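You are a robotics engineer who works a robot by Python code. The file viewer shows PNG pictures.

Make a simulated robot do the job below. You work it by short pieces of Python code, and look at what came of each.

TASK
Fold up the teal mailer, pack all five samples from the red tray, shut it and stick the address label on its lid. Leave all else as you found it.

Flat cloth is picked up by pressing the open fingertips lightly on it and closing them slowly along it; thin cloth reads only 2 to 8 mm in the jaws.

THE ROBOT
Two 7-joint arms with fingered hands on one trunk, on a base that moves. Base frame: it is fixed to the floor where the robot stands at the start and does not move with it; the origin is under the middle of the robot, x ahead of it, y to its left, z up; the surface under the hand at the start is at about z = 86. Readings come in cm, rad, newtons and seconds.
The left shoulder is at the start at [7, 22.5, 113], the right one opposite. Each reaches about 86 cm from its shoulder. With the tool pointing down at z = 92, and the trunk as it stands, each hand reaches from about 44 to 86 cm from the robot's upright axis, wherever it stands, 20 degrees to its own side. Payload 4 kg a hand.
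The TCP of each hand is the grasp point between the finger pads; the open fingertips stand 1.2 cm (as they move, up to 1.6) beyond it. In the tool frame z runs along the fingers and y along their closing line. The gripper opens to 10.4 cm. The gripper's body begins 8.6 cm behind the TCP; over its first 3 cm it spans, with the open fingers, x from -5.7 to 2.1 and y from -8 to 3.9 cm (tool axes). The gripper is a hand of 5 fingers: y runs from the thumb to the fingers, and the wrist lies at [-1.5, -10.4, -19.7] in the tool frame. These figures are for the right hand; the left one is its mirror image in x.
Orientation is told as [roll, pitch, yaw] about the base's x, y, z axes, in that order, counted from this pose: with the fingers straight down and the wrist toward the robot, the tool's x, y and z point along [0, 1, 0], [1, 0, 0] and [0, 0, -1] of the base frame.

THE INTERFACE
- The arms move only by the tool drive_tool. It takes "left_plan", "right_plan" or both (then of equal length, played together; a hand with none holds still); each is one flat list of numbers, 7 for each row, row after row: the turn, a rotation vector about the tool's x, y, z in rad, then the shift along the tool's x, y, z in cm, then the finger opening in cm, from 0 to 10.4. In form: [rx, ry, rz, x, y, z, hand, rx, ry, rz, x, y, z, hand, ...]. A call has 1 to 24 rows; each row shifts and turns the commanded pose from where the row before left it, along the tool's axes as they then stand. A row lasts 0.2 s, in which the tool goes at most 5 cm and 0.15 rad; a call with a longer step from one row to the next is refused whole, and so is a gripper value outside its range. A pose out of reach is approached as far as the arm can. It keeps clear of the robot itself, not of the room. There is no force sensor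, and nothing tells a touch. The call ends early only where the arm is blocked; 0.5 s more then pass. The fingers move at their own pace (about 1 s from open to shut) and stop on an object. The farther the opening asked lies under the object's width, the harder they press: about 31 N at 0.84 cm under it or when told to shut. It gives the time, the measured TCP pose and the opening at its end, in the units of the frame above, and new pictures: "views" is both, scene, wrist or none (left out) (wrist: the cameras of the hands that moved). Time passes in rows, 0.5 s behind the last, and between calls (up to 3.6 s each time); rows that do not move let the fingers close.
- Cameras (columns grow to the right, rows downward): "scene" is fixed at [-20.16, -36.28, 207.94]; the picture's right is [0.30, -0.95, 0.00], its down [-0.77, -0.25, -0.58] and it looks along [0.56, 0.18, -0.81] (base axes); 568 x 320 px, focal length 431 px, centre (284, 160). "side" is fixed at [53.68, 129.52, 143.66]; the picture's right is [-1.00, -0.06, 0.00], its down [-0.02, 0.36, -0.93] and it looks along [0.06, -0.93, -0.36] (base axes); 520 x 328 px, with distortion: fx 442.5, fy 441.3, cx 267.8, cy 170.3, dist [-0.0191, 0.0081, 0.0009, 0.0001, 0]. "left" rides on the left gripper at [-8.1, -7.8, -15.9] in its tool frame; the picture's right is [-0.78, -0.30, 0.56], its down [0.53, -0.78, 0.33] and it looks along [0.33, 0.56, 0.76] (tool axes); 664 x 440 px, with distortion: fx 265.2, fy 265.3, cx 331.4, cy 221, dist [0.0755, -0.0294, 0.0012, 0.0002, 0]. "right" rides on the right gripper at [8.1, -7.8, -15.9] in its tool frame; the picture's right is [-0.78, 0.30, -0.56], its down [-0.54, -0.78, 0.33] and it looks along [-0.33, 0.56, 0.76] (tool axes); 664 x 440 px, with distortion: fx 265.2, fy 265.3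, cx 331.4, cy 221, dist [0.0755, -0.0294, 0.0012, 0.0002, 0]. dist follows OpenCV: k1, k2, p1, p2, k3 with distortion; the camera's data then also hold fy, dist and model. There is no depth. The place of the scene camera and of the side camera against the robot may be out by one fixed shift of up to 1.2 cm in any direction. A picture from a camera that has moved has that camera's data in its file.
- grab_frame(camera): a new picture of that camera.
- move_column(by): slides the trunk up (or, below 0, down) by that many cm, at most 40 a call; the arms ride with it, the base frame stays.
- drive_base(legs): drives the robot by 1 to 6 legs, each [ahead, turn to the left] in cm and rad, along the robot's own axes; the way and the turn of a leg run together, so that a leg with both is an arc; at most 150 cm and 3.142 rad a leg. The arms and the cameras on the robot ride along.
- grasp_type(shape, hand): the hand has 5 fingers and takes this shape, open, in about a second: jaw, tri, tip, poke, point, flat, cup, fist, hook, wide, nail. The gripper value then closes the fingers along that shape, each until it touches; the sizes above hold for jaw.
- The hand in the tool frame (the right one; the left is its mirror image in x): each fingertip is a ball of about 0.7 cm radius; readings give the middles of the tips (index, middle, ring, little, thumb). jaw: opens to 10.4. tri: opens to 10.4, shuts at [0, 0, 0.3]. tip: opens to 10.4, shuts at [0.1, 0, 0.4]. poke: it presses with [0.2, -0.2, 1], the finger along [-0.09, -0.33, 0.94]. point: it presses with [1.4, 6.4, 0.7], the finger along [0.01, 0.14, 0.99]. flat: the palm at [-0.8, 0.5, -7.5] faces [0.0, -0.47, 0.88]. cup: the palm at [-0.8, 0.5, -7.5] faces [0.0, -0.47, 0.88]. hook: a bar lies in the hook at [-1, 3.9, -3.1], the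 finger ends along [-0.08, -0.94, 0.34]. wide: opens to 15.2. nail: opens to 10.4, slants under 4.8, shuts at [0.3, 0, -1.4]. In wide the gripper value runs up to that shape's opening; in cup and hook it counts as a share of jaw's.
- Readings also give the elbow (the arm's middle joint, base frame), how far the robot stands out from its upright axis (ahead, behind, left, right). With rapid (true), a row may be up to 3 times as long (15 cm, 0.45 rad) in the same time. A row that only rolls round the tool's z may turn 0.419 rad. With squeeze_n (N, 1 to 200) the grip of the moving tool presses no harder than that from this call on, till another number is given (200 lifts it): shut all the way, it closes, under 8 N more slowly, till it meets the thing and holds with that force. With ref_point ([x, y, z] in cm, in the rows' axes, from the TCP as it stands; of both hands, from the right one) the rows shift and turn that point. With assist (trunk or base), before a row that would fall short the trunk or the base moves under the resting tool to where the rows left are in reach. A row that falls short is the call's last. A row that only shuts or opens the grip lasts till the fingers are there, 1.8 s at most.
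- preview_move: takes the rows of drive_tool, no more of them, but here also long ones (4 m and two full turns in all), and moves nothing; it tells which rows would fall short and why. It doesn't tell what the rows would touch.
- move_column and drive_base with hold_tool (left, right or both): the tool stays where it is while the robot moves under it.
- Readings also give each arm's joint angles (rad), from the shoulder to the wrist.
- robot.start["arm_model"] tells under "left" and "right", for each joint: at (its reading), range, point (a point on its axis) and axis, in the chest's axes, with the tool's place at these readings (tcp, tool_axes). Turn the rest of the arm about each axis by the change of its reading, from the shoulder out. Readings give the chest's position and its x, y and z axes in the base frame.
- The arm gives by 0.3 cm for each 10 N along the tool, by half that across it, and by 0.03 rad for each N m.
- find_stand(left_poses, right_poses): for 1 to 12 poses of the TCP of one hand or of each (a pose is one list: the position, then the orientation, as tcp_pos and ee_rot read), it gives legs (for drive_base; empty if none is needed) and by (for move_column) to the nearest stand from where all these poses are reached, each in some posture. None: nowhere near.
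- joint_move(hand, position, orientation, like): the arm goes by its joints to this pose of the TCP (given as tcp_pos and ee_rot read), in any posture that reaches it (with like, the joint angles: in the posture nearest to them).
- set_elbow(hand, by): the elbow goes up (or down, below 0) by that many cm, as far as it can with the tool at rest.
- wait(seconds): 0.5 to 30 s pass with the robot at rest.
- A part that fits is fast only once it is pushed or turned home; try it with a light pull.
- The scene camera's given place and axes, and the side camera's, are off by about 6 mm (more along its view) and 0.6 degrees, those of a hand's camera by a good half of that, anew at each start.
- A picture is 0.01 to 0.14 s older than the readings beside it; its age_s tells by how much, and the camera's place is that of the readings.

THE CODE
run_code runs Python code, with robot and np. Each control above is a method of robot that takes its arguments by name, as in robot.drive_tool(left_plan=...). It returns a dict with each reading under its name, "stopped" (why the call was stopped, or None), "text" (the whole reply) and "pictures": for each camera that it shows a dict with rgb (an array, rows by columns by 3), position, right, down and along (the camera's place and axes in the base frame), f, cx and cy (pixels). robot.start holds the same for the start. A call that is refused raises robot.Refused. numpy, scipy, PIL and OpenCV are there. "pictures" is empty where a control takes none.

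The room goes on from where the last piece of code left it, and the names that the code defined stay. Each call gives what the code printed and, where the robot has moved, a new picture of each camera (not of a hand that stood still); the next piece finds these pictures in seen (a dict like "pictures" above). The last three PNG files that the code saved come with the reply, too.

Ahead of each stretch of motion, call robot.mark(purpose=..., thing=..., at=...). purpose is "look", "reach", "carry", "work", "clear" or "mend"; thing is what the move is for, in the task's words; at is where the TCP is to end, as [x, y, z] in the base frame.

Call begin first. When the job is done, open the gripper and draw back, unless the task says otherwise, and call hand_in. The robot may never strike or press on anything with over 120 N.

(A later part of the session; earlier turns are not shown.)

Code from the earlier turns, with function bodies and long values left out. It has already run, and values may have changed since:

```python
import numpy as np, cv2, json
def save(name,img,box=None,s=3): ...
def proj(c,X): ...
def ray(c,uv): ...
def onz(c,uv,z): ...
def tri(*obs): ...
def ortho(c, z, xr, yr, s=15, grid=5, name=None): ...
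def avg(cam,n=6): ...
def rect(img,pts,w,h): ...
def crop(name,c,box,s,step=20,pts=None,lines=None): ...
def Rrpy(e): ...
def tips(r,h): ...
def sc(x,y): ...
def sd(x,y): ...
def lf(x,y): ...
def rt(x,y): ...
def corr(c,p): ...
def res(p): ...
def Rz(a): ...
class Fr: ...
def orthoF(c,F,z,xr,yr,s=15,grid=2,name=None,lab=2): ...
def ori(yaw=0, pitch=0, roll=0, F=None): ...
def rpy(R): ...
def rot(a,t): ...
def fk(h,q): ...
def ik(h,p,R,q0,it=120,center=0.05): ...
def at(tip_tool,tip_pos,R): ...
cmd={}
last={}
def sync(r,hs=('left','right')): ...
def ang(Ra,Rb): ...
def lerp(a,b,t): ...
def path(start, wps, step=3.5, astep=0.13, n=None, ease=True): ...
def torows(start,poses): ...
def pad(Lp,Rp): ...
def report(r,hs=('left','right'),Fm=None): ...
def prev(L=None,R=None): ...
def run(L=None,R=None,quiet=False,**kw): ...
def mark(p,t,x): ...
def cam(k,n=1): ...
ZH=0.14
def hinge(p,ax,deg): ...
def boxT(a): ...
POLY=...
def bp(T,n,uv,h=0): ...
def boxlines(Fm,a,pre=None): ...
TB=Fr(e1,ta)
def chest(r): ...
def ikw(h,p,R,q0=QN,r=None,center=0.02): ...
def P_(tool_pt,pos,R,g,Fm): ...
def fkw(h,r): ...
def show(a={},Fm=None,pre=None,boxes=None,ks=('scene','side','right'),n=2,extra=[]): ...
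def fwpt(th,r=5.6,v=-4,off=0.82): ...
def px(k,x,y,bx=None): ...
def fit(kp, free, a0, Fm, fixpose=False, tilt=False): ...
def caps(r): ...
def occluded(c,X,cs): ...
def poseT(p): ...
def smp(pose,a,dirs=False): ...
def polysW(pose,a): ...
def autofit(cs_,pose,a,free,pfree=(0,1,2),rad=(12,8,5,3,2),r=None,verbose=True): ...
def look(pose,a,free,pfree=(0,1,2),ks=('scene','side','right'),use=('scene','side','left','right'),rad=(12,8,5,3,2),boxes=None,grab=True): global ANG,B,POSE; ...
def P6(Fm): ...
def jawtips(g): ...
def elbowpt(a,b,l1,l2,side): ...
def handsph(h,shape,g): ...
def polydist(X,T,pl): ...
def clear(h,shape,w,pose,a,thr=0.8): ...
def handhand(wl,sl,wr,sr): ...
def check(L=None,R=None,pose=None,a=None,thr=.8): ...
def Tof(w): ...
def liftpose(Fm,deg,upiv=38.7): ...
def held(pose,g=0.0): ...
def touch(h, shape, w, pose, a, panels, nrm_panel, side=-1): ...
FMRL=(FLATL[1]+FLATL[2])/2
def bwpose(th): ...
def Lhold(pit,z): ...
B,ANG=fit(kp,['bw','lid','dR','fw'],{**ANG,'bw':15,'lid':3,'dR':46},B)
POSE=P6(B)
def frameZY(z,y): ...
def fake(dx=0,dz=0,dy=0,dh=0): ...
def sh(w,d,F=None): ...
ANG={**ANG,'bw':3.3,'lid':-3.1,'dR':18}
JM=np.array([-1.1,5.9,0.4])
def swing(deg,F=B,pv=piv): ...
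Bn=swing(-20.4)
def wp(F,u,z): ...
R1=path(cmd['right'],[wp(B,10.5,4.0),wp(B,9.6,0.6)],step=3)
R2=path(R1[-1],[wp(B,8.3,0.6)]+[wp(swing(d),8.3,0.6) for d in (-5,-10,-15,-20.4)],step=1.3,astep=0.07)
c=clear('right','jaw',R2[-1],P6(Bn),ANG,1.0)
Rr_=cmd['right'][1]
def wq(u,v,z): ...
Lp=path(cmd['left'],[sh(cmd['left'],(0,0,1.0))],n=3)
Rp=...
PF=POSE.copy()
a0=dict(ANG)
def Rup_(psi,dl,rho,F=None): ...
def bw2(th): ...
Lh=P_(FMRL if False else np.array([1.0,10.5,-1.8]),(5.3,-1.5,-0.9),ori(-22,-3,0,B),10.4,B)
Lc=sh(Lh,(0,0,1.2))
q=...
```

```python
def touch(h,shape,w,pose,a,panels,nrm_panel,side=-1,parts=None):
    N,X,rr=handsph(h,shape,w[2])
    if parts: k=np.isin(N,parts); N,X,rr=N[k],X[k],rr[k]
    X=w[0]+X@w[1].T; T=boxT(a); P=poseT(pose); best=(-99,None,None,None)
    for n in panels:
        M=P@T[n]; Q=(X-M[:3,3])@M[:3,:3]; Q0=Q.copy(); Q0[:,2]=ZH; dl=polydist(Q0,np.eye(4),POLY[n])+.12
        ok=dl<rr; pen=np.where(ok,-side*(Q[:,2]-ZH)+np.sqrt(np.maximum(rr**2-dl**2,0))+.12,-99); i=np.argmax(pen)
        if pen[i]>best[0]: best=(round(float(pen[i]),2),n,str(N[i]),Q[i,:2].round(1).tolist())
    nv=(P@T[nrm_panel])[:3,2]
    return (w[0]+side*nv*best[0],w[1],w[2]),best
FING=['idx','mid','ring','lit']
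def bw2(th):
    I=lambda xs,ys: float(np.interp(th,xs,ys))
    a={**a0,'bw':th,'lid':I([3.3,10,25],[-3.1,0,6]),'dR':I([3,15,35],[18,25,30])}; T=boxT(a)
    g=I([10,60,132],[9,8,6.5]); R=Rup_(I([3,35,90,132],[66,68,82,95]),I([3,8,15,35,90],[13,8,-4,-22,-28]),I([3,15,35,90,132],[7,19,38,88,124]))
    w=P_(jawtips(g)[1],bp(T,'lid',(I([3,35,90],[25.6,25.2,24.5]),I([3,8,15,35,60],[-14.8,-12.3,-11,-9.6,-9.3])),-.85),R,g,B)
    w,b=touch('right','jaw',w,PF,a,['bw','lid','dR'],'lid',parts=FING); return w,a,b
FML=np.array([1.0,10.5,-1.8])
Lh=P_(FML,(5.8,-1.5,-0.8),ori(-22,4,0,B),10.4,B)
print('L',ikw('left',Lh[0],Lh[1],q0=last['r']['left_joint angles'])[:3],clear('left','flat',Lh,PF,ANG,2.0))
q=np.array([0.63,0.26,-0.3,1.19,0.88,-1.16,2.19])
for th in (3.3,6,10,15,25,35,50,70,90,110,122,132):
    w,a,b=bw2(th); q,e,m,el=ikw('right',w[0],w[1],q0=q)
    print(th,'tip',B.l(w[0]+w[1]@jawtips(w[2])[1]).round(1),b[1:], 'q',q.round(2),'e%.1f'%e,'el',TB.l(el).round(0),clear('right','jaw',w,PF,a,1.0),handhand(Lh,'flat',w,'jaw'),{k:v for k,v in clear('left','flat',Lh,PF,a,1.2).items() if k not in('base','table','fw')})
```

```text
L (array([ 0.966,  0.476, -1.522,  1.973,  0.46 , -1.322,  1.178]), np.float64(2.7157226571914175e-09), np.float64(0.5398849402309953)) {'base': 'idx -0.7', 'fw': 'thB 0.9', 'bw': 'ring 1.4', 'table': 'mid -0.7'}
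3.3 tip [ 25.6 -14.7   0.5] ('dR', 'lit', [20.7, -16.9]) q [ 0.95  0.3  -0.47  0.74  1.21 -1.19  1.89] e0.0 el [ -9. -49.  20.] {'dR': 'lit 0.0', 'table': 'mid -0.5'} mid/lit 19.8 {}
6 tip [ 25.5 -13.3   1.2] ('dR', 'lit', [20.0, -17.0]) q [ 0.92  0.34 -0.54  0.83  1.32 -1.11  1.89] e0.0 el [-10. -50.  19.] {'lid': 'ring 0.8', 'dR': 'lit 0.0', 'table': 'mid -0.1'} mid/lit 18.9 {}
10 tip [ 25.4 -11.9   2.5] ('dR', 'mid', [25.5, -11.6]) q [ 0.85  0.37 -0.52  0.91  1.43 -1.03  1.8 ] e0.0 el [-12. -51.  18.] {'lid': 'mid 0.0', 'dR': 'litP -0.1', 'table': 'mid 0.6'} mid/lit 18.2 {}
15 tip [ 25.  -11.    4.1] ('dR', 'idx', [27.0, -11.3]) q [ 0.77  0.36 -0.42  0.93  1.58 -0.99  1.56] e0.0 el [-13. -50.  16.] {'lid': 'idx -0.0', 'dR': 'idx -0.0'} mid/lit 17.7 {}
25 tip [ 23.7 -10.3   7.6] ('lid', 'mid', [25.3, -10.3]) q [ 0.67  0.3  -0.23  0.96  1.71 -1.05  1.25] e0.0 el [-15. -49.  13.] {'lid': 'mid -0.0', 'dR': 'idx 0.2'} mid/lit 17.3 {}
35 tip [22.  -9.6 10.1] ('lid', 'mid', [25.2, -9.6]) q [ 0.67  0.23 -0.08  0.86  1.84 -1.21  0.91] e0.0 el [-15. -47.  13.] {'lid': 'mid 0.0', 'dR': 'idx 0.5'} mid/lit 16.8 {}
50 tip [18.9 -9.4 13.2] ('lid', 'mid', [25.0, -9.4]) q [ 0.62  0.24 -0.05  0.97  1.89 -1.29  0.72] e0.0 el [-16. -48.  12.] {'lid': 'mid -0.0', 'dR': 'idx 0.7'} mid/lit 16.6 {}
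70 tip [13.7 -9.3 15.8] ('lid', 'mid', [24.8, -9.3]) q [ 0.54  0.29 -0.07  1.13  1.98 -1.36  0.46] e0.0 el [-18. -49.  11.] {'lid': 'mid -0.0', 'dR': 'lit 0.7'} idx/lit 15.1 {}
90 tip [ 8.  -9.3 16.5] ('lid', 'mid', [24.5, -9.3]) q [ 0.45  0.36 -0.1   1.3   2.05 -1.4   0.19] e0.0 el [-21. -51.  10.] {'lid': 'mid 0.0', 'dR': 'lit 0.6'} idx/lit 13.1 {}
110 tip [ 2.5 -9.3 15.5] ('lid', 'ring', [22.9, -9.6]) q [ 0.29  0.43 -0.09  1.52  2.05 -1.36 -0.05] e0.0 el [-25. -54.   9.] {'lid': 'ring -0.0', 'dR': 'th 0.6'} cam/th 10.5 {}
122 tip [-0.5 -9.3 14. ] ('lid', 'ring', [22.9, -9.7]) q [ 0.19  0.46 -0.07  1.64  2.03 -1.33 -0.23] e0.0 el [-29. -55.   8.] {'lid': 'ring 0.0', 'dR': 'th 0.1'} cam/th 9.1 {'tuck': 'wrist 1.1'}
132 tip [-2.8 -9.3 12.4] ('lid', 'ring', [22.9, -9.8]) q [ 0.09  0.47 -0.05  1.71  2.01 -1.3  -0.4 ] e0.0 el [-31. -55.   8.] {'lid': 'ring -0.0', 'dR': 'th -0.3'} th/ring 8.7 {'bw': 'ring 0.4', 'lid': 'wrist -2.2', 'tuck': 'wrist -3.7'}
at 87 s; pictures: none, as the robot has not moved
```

```python
def fkW(h,q,r=None):
    r=r or last['r']; Rc=Rz(r['robot x, y, heading'][2]); P_1,R_1,pts,_=fk(h,q); return np.array(r['chest position'])+Rc@P_1,Rc@R_1
def jway(h,w0,w1,q1,H=0,n=8,q0=None,side=(0,0,0)):
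    # way points along a joint-space blend, lifted by a hump
    q0=np.array(last['r'][h+'_joint angles']) if q0 is None else q0
    q0=ikw(h,w0[0],w0[1],q0=q0,center=0)[0]; q1=ikw(h,w1[0],w1[1],q0=q1,center=0.01)[0]; out=[]
    for s in np.linspace(0,1,n+1)[1:-1]:
        p,R=fkW(h,q0+(q1-q0)*s); out.append((p+(np.array([0,0,H])+side)*4*s*(1-s),R,w0[2]+(w1[2]-w0[2])*s))
    return out+[w1]
Re=Rup_(66,17,10)
J9=jawtips(9)
def ent(d,z):  # middle tip d cm along the approach from the flap's edge
    return P_(J9[1],(24.6+d*np.cos(np.radians(66)),-17.9+d*np.sin(np.radians(66)),z),Re,9,B)
w=ent(-1.6,1.05); print(B.l(w[0]+J9@Re.T).round(2),clear('right','jaw',w,PF,ANG,1.0))
up=sh(cmd['right'],(0.8,-0.5,4))
Rp=path(cmd['right'],[up]+jway('right',up,ent(-4.5,4.5),[0.85,0.3,-0.47,0.9,1.2,-1.19,1.95],H=3)+[ent(-2.6,1.6),w],step=3.5,astep=0.14)
Lp=path(cmd['left'],[sh(cmd['left'],(0,0.5,2)),sh(Lh,(0,-1,3.6)),sh(Lh,(0,0,1.6))],step=3)
Lp+=path(Lp[-1],[Lh],n=3,ease=False)
check(L=Lp,R=Rp,thr=0.8)
print(prev(L=Lp,R=Rp))
```

```text
[[ 25.47 -20.08   1.33]
 [ 23.95 -19.36   1.05]
 [ 22.32 -19.07   0.81]
 [ 20.18 -19.92   1.12]
 [ 24.37 -17.12  11.35]] {'table': 'ring 0.1'}
0 L {} R {} cam/cam 1.0
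1 L {} R {} cam/cam 4.3
2 L {} R {} cam/cam 9.7
3 L {} R {} cam/cam 15.4
4 L {} R {} th/th 18.9
5 L {'base': 'mid -0.2', 'table': 'mid 0.1'} R {} th/th 19.2
6 L {'base': 'mid -0.7', 'table': 'mid -0.4'} R {} th/th 19.1
7 L {'base': 'idx -0.8', 'table': 'mid -0.7'} R {} th/th 19.3
8 L {'base': 'idx -0.7', 'table': 'mid -0.7'} R {} th/th 19.8
9 L {'base': 'idx -0.7', 'table': 'mid -0.7'} R {} th/th 20.3
10 L {'base': 'idx -0.7', 'table': 'mid -0.7'} R {} th/th 21.0
11 L {'base': 'idx -0.7', 'table': 'mid -0.7'} R {} th/th 21.9
12 L {'base': 'idx -0.7', 'table': 'mid -0.7'} R {} idx/th 22.6
13 L {'base': 'idx -0.7', 'table': 'mid -0.7'} R {} idx/th 23.5
14 L {'base': 'idx -0.7', 'table': 'mid -0.7'} R {} idx/th 24.5
15 L {'base': 'idx -0.7', 'table': 'mid -0.7'} R {} idx/th 25.4
16 L {'base': 'idx -0.7', 'table': 'mid -0.7'} R {} idx/lit 25.3
17 L {'base': 'idx -0.7', 'table': 'mid -0.7'} R {} idx/lit 24.6
18 L {'base': 'idx -0.7', 'table': 'mid -0.7'} R {} idx/lit 23.9
19 L {'base': 'idx -0.7', 'table': 'mid -0.7'} R {} idx/lit 22.7
20 L {'base': 'idx -0.7', 'table': 'mid -0.7'} R {'table': 'ring 0.1'} mid/lit 22.1
PREVIEW(21 rows): every row is in reach
left fingertips at the last pose, as now bent (base frame): [[34.1, -31.0, 86.1], [36.0, -29.6, 85.2], [36.7, -27.3, 85.8], [36.3, -24.3, 87.2], [29.2, -30.9, 88.5]]
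right fingertips at the last pose, as now bent (base frame): [[49.9, -52.7, 87.0], [48.6, -51.7, 86.3], [47.1, -51.0, 86.1], [44.7, -51.4, 86.5], [49.6, -49.3, 98.1]]
True
at 87 s; pictures: scene, side
```

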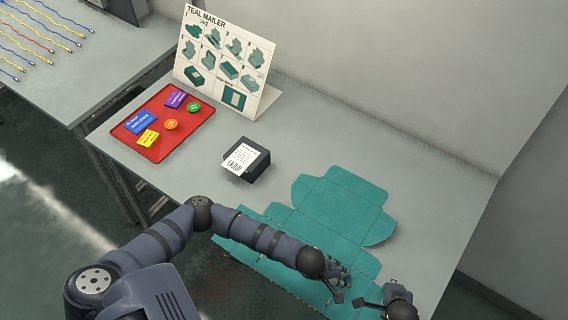

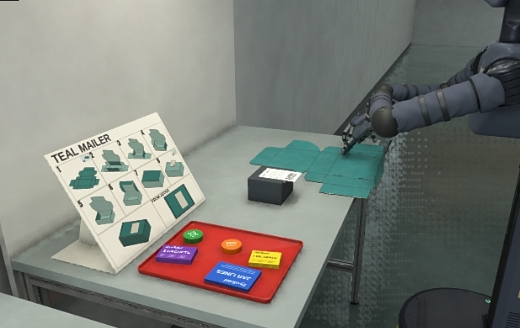

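```python
mark('reach','teal mailer back wall',Rp[-1][0])
run(L=Lp,R=Rp)
look(PF,ANG,['dR'],ks=('scene','right','side'))
```

```text
t 91.9
left tcp(B) [-4.15  1.35 -1.19] err [ 0.25 -0.19  0.67] rot err [-0.017 -0.045  0.   ] w 9.6 q [ 1.06  0.49 -1.63  2.    0.44 -1.28  1.28]
   tips(B) [[4.36, -3.36, 1.09], [6.37, -1.68, 0.82], [6.12, 0.8, 0.92], [4.97, 3.68, 2.23], [-0.31, -4.63, 3.37]]
right tcp(B) [ 24.64 -18.79   6.4 ] err [ 0.13 -0.03  0.06] rot err [-0.003 -0.001 -0.003] w 8.8 q [ 0.87  0.35 -0.34  0.9   1.07 -1.28  1.91]
   tips(B) [[25.61, -20.13, 1.47], [24.12, -19.4, 1.5], [22.52, -19.04, 0.89], [20.5, -19.67, 1.41], [24.58, -17.1, 11.48]]
pose [ 30.83 -26.88  -0.27   0.     0.     0.  ] yaw -15.3 TB [  4.82 -18.02   0.  ] {'dR': '22.7+-1.1'} n [128, 107, 85, 63] med 0.59
at 92 s; pictures: scene, right, left, side, a.png, b.png, c.png
```

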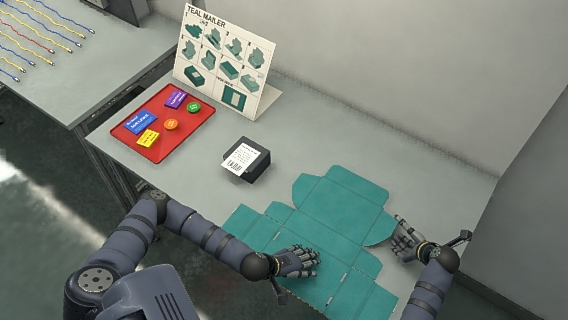

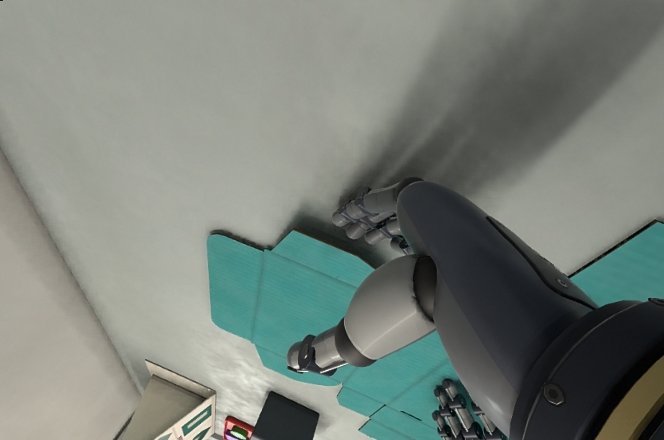

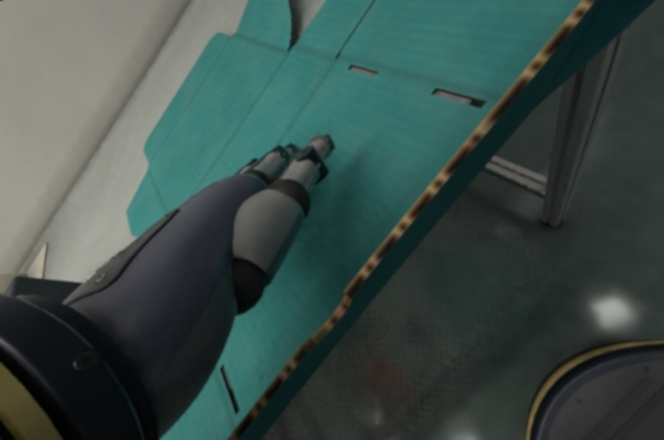

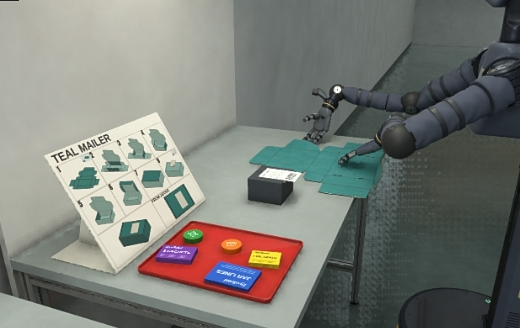

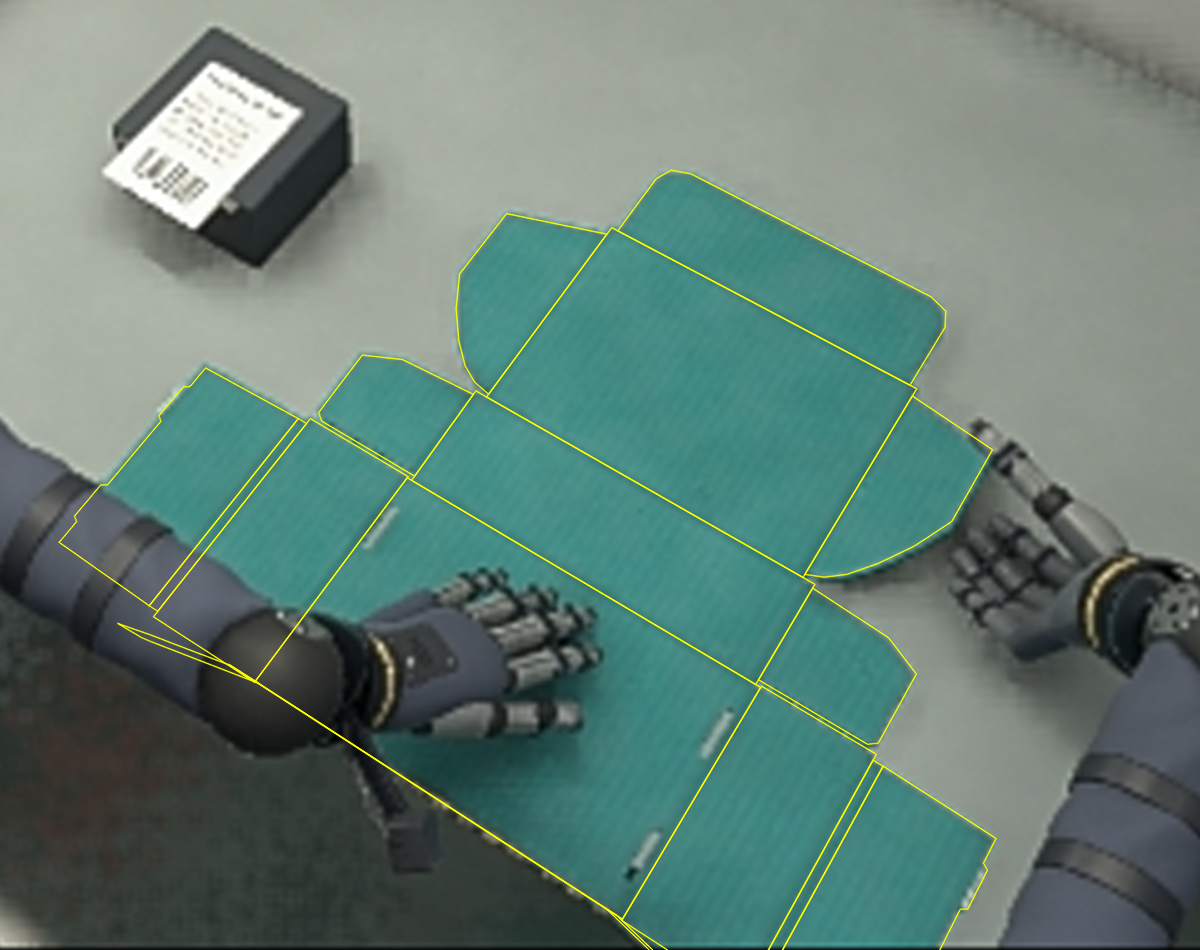

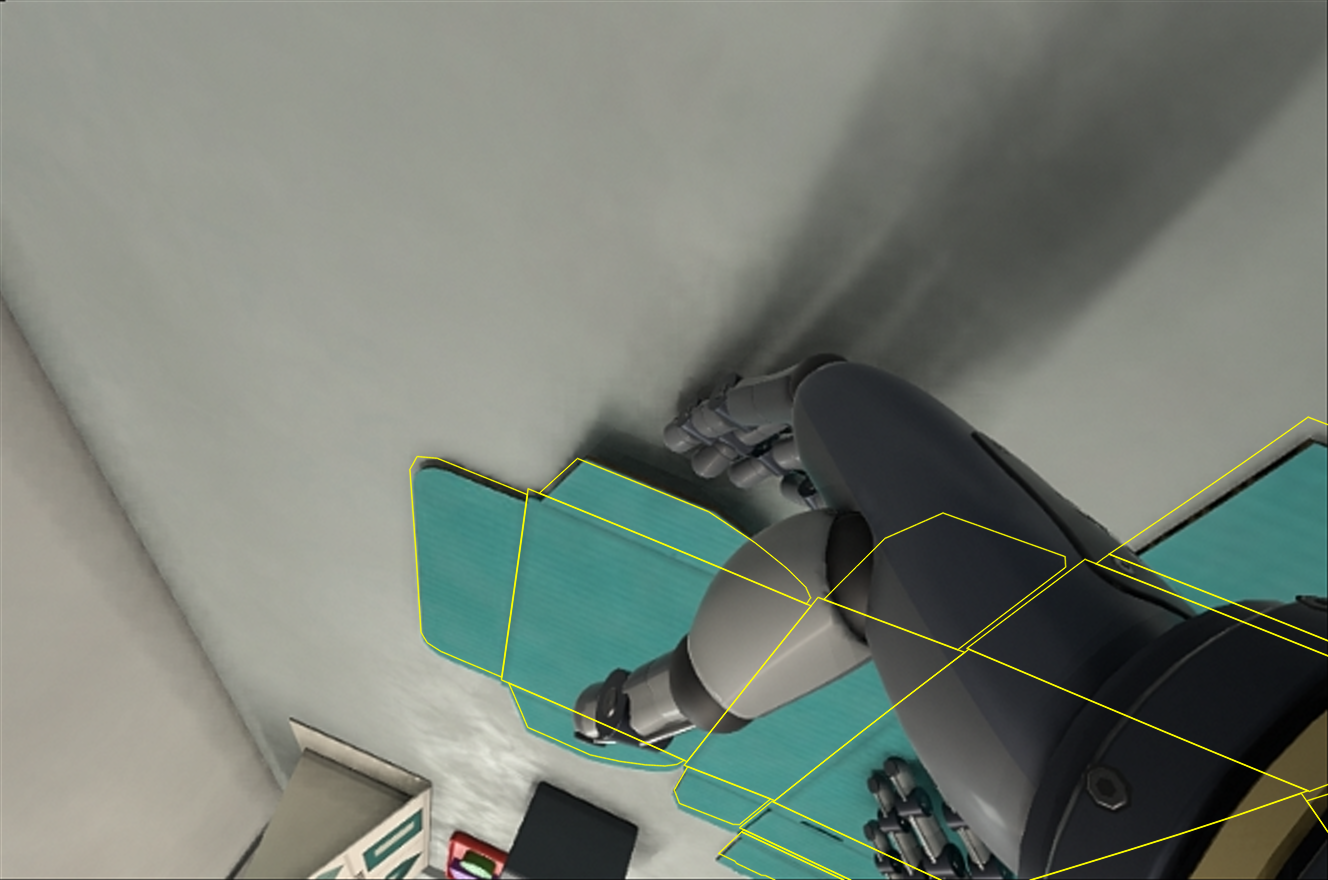

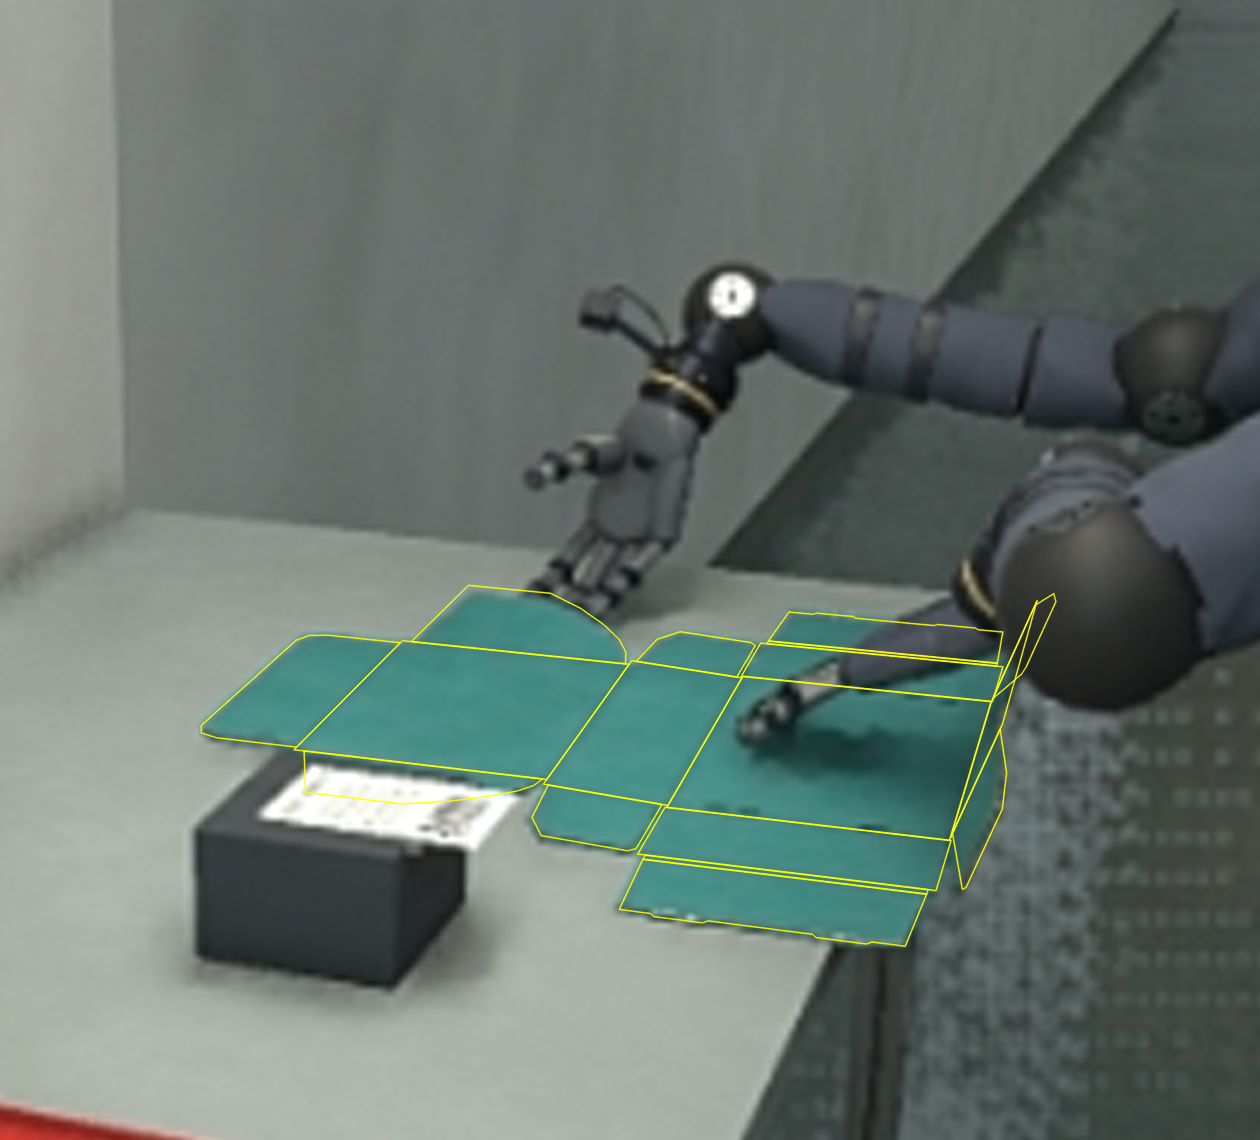

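```python
PF=POSE.copy(); a0={**ANG,'dR':20}
W=[ent(1.0,1.0),ent(3.8,1.15)]
ws=[bw2(t) for t in (10,15,25,35)]
Rp=path(cmd['right'],W+[x[0] for x in ws],step=2.0,astep=0.11)
for w in Rp: print(B.l(w[0]+jawtips(w[2])@w[1].T)[:4].round(1).tolist(),clear('right','jaw',w,PF,a0,0.3).get('table'))
if prev(R=Rp):
    mark('work','teal mailer back wall',Rp[-1][0])
    run(R=Rp)
    look(PF,ws[-1][1],['bw','lid','dR'],ks=('scene','right','side'))
```

```text
[[25.7, -19.0, 1.3], [24.2, -18.3, 1.0], [22.6, -18.0, 0.8], [20.4, -18.9, 1.1]] ring 0.1
[[26.7, -17.3, 1.3], [25.2, -16.6, 1.0], [23.5, -16.3, 0.8], [21.4, -17.2, 1.1]] ring 0.1
[[27.5, -15.6, 1.4], [26.0, -14.8, 1.1], [24.3, -14.6, 0.9], [22.2, -15.4, 1.2]] ring 0.2
[[27.4, -14.3, 1.8], [25.9, -13.6, 1.5], [24.3, -13.3, 1.2], [22.1, -14.2, 1.4]] None
[[27.1, -13.3, 2.4], [25.6, -12.6, 2.1], [24.0, -12.3, 1.7], [21.9, -13.2, 1.6]] None
[[26.8, -12.4, 3.2], [25.3, -11.7, 2.8], [23.7, -11.5, 2.3], [21.6, -12.4, 2.0]] None
[[26.6, -11.9, 4.2], [25.1, -11.2, 3.7], [23.6, -11.0, 3.1], [21.5, -12.0, 2.6]] None
[[26.2, -11.5, 5.4], [24.7, -10.9, 4.8], [23.3, -10.6, 4.1], [21.3, -11.6, 3.4]] None
[[25.6, -11.3, 6.8], [24.2, -10.6, 6.2], [22.8, -10.3, 5.4], [20.9, -11.3, 4.4]] None
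[[25.0, -11.0, 8.3], [23.7, -10.3, 7.6], [22.3, -10.0, 6.7], [20.6, -11.0, 5.5]] None
[[24.4, -10.7, 9.4], [23.0, -10.0, 8.6], [21.8, -9.7, 7.5], [20.2, -10.7, 6.2]] None
[[23.7, -10.4, 10.5], [22.4, -9.7, 9.6], [21.2, -9.5, 8.4], [19.8, -10.4, 6.9]] None
[[23.3, -10.3, 11.0], [22.0, -9.6, 10.1], [20.9, -9.3, 8.9], [19.6, -10.3, 7.3]] None
PREVIEW(13 rows): every row is in reach
right fingertips at the last pose, as now bent (base frame): [[50.8, -42.8, 96.9], [49.5, -41.9, 96.1], [48.8, -41.2, 94.8], [47.1, -41.8, 93.4], [42.6, -44.2, 103.3]]
t 95.0
right tcp(B) [ 19.52 -12.02  13.59] err [ 0.08  0.06 -0.12] rot err [-0.002 -0.002 -0.001] w 8.56 q [ 0.68  0.16  0.07  0.82  1.69 -1.28  0.9 ]
   tips(B) [[23.42, -10.15, 10.88], [22.15, -9.52, 10.0], [20.89, -9.21, 8.74], [19.72, -10.06, 7.35], [16.08, -13.53, 16.99]]
pose [ 30.86 -26.98  -0.27   0.     0.     0.  ] yaw -15.3 TB [  4.88 -18.11   0.  ] {'bw': '35.2+-0.9', 'lid': '5.9+-1.3', 'dR': '16.3+-2.3'} n [123, 116, 49, 41] med 0.56
at 95 s; pictures: scene, right, left, side, a.png, b.png, c.png
```

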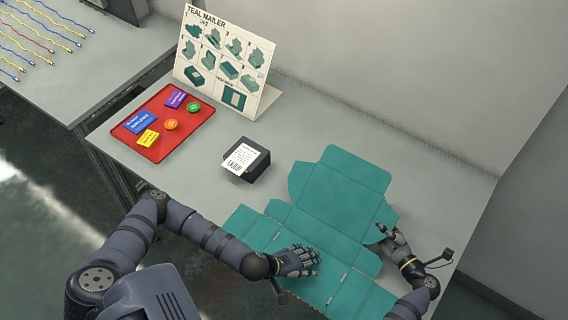

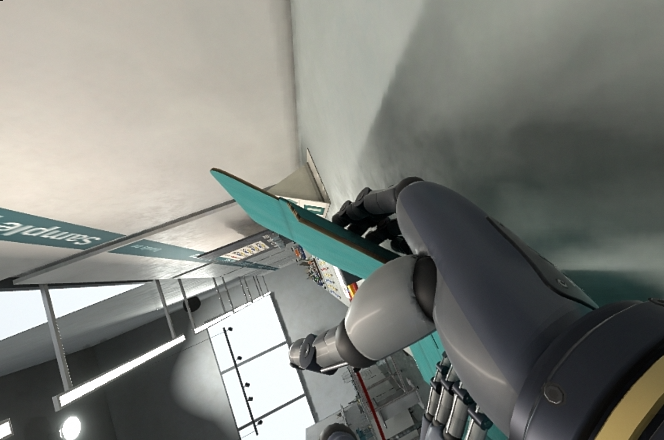

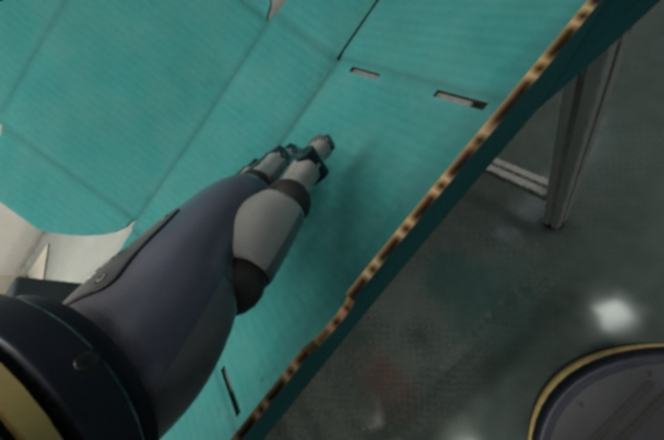

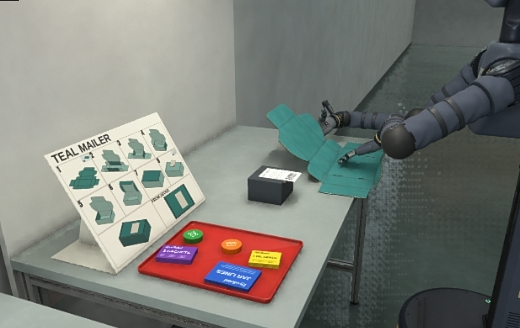

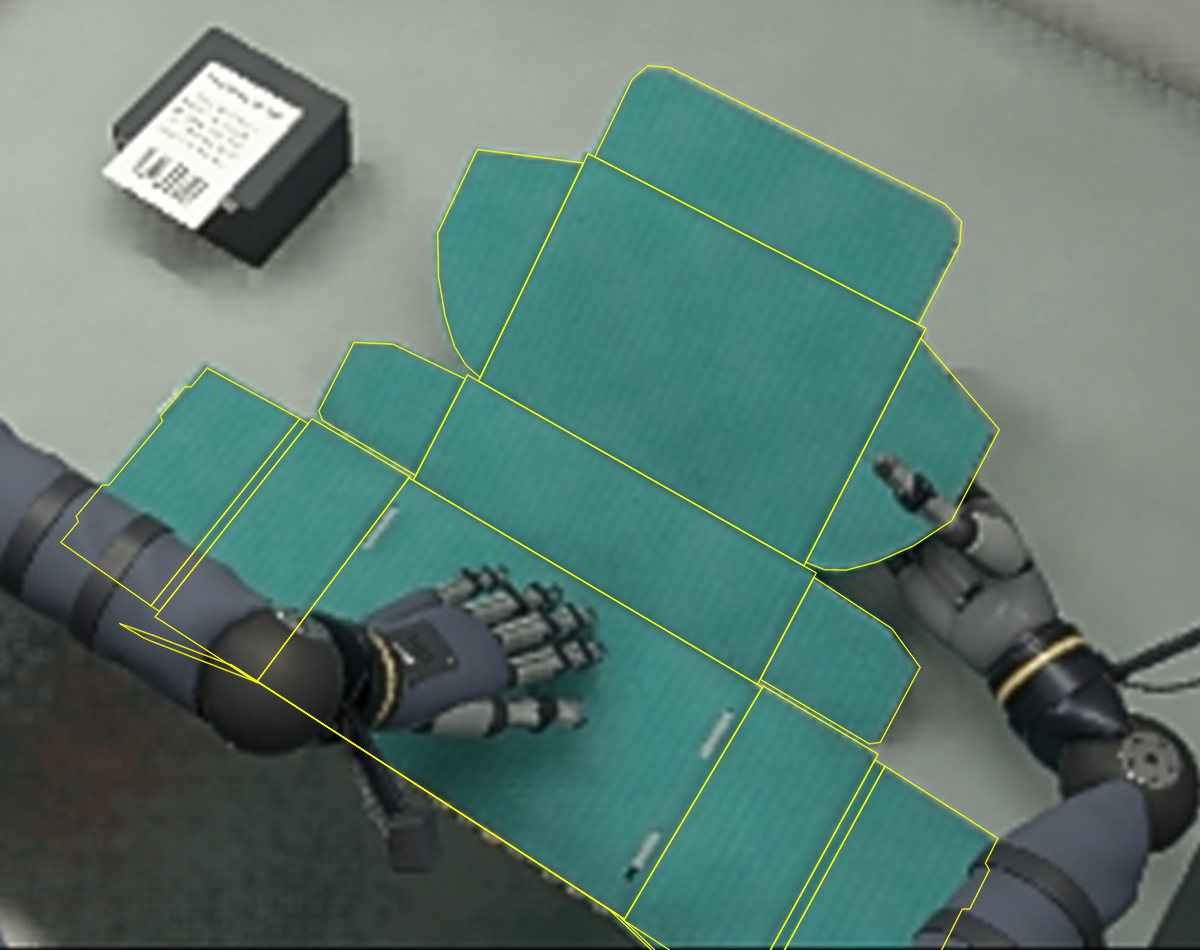

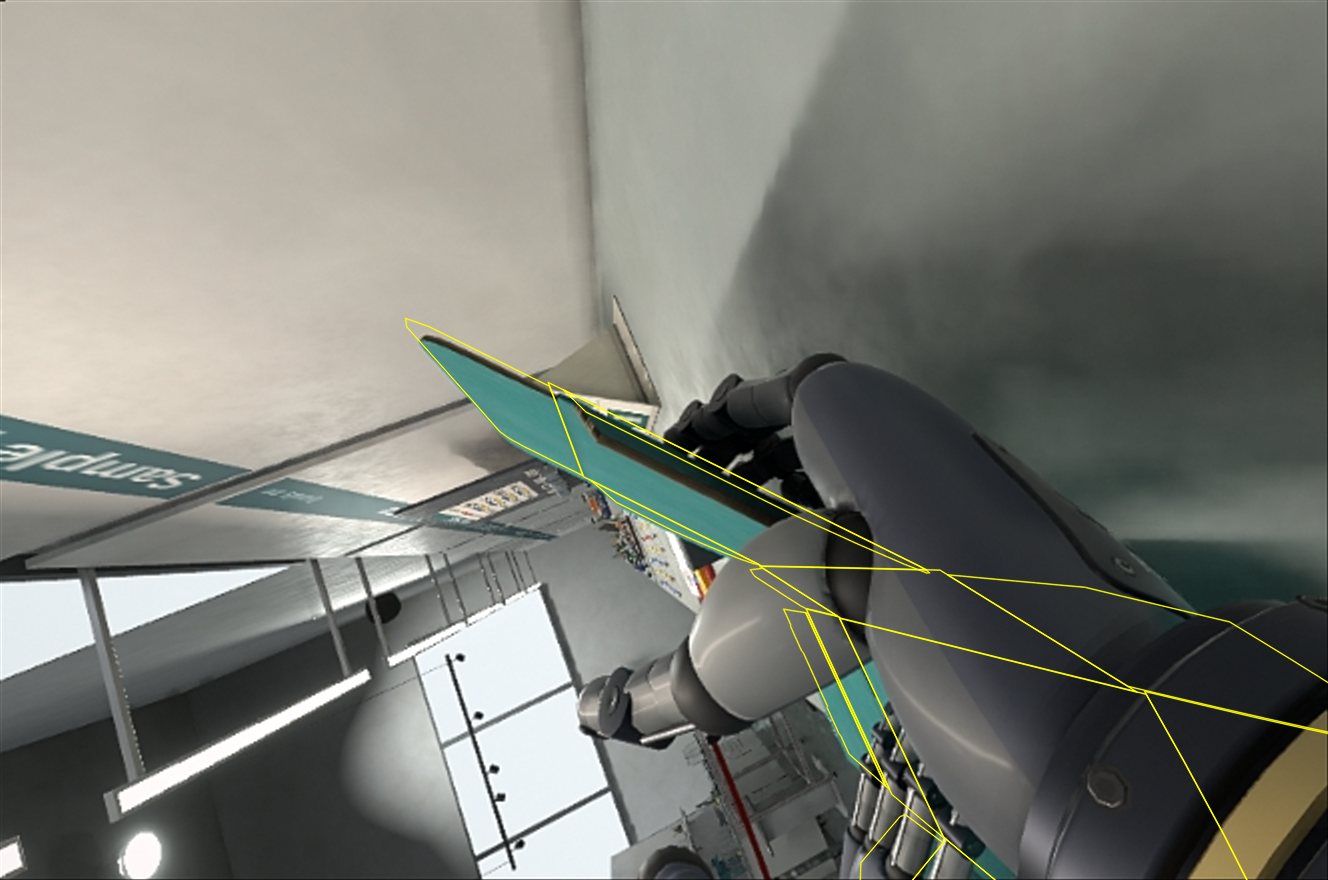

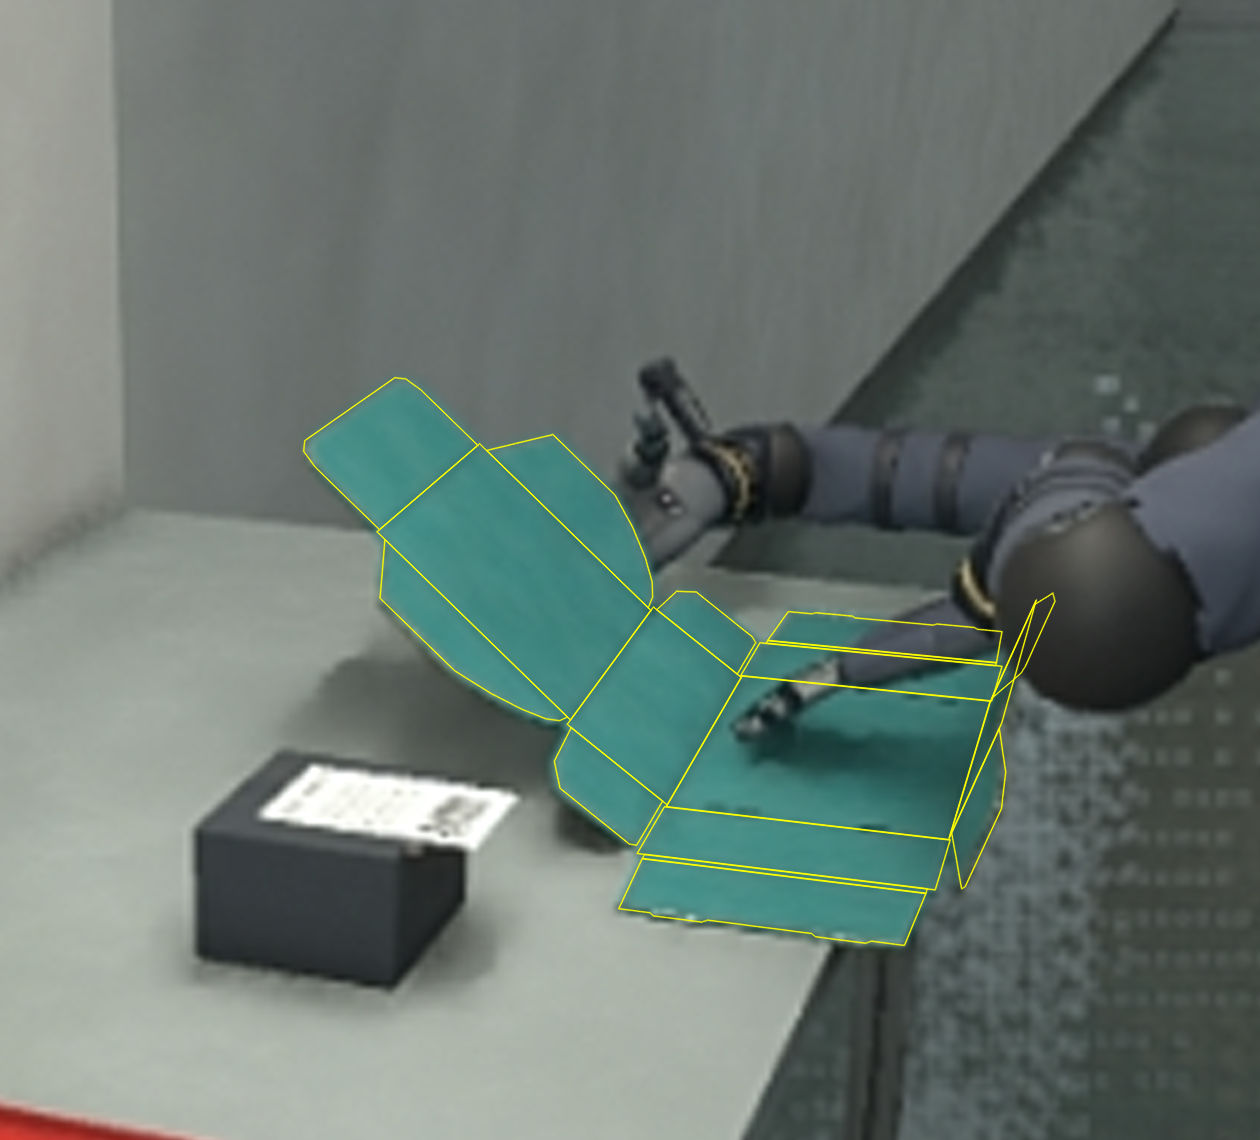

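```python
PF=POSE.copy()
ws=[bw2(t) for t in (42,50,60,70,80,90,100,110,120,127)]
Rp=path(cmd['right'],[x[0] for x in ws],step=2.6,astep=0.12)
tipL=cmd['left'][0]+cmd['left'][1]@FML
Rl2=ori(-22,-4,0,B); Lh2=(tipL-Rl2@FML,Rl2,10.4)
n=len(Rp); k=8
Lp=[cmd['left']]*(n-k-3)+path(cmd['left'],[Lh2],n=k)+[Lh2]*3
print(n,clear('left','flat',Lh2,PF,ws[-1][1],2.0),handhand(Lh2,'flat',Rp[-1],'jaw'))
if prev(L=Lp,R=Rp):
    mark('work','teal mailer back wall',Rp[-1][0])
    run(L=Lp,R=Rp)
    look(PF,ws[-1][1],['bw','lid'],ks=('scene','left','side'))
```

```text
14 {'base': 'mid -0.8', 'fw': 'wrist -1.2', 'bw': 'ring 1.6', 'table': 'mid -0.7'} cam/th 10.3
PREVIEW(14 rows): every row is in reach
left fingertips at the last pose, as now bent (base frame): [[33.8, -30.8, 85.9], [36.0, -29.7, 85.4], [36.6, -27.5, 85.8], [36.1, -24.2, 86.8], [28.8, -30.7, 87.8]]
right fingertips at the last pose, as now bent (base frame): [[26.9, -34.9, 101.0], [27.6, -35.2, 99.6], [28.5, -35.9, 98.3], [29.2, -37.6, 97.4], [18.3, -37.6, 96.5]]
t 99.1
left tcp(B) [-4.08  1.47 -2.53] err [ 0.43 -0.27  0.8 ] rot err [-0.019 -0.047  0.004] w 0.02 q [ 0.98  0.51 -1.66  2.02  0.18 -1.23  1.36]
   tips(B) [[4.06, -3.05, 1.09], [5.85, -1.32, 0.71], [5.84, 0.94, 1.03], [4.51, 4.04, 1.92], [-0.87, -4.23, 2.81]]
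right tcp(B) [ -5.24 -11.38  12.74] err [0.01 0.09 0.09] rot err [ 0.001 -0.002 -0.002] w 6.6 q [ 0.16  0.25  0.14  1.66  1.81 -1.53 -0.24]
   tips(B) [[-2.46, -9.09, 14.77], [-1.65, -9.27, 13.31], [-0.67, -9.64, 12.0], [0.65, -10.77, 11.25], [-8.54, -12.99, 10.89]]
pose [ 30.58 -27.06  -0.27   0.     0.     0.  ] yaw -15.7 TB [  4.64 -18.28   0.  ] {'bw': '125.6+-0.8', 'lid': '8.3+-1.2'} n [114, 153, 37, 82] med 0.3
at 99 s; pictures: scene, right, left, side, a.png, b.png, c.png
```

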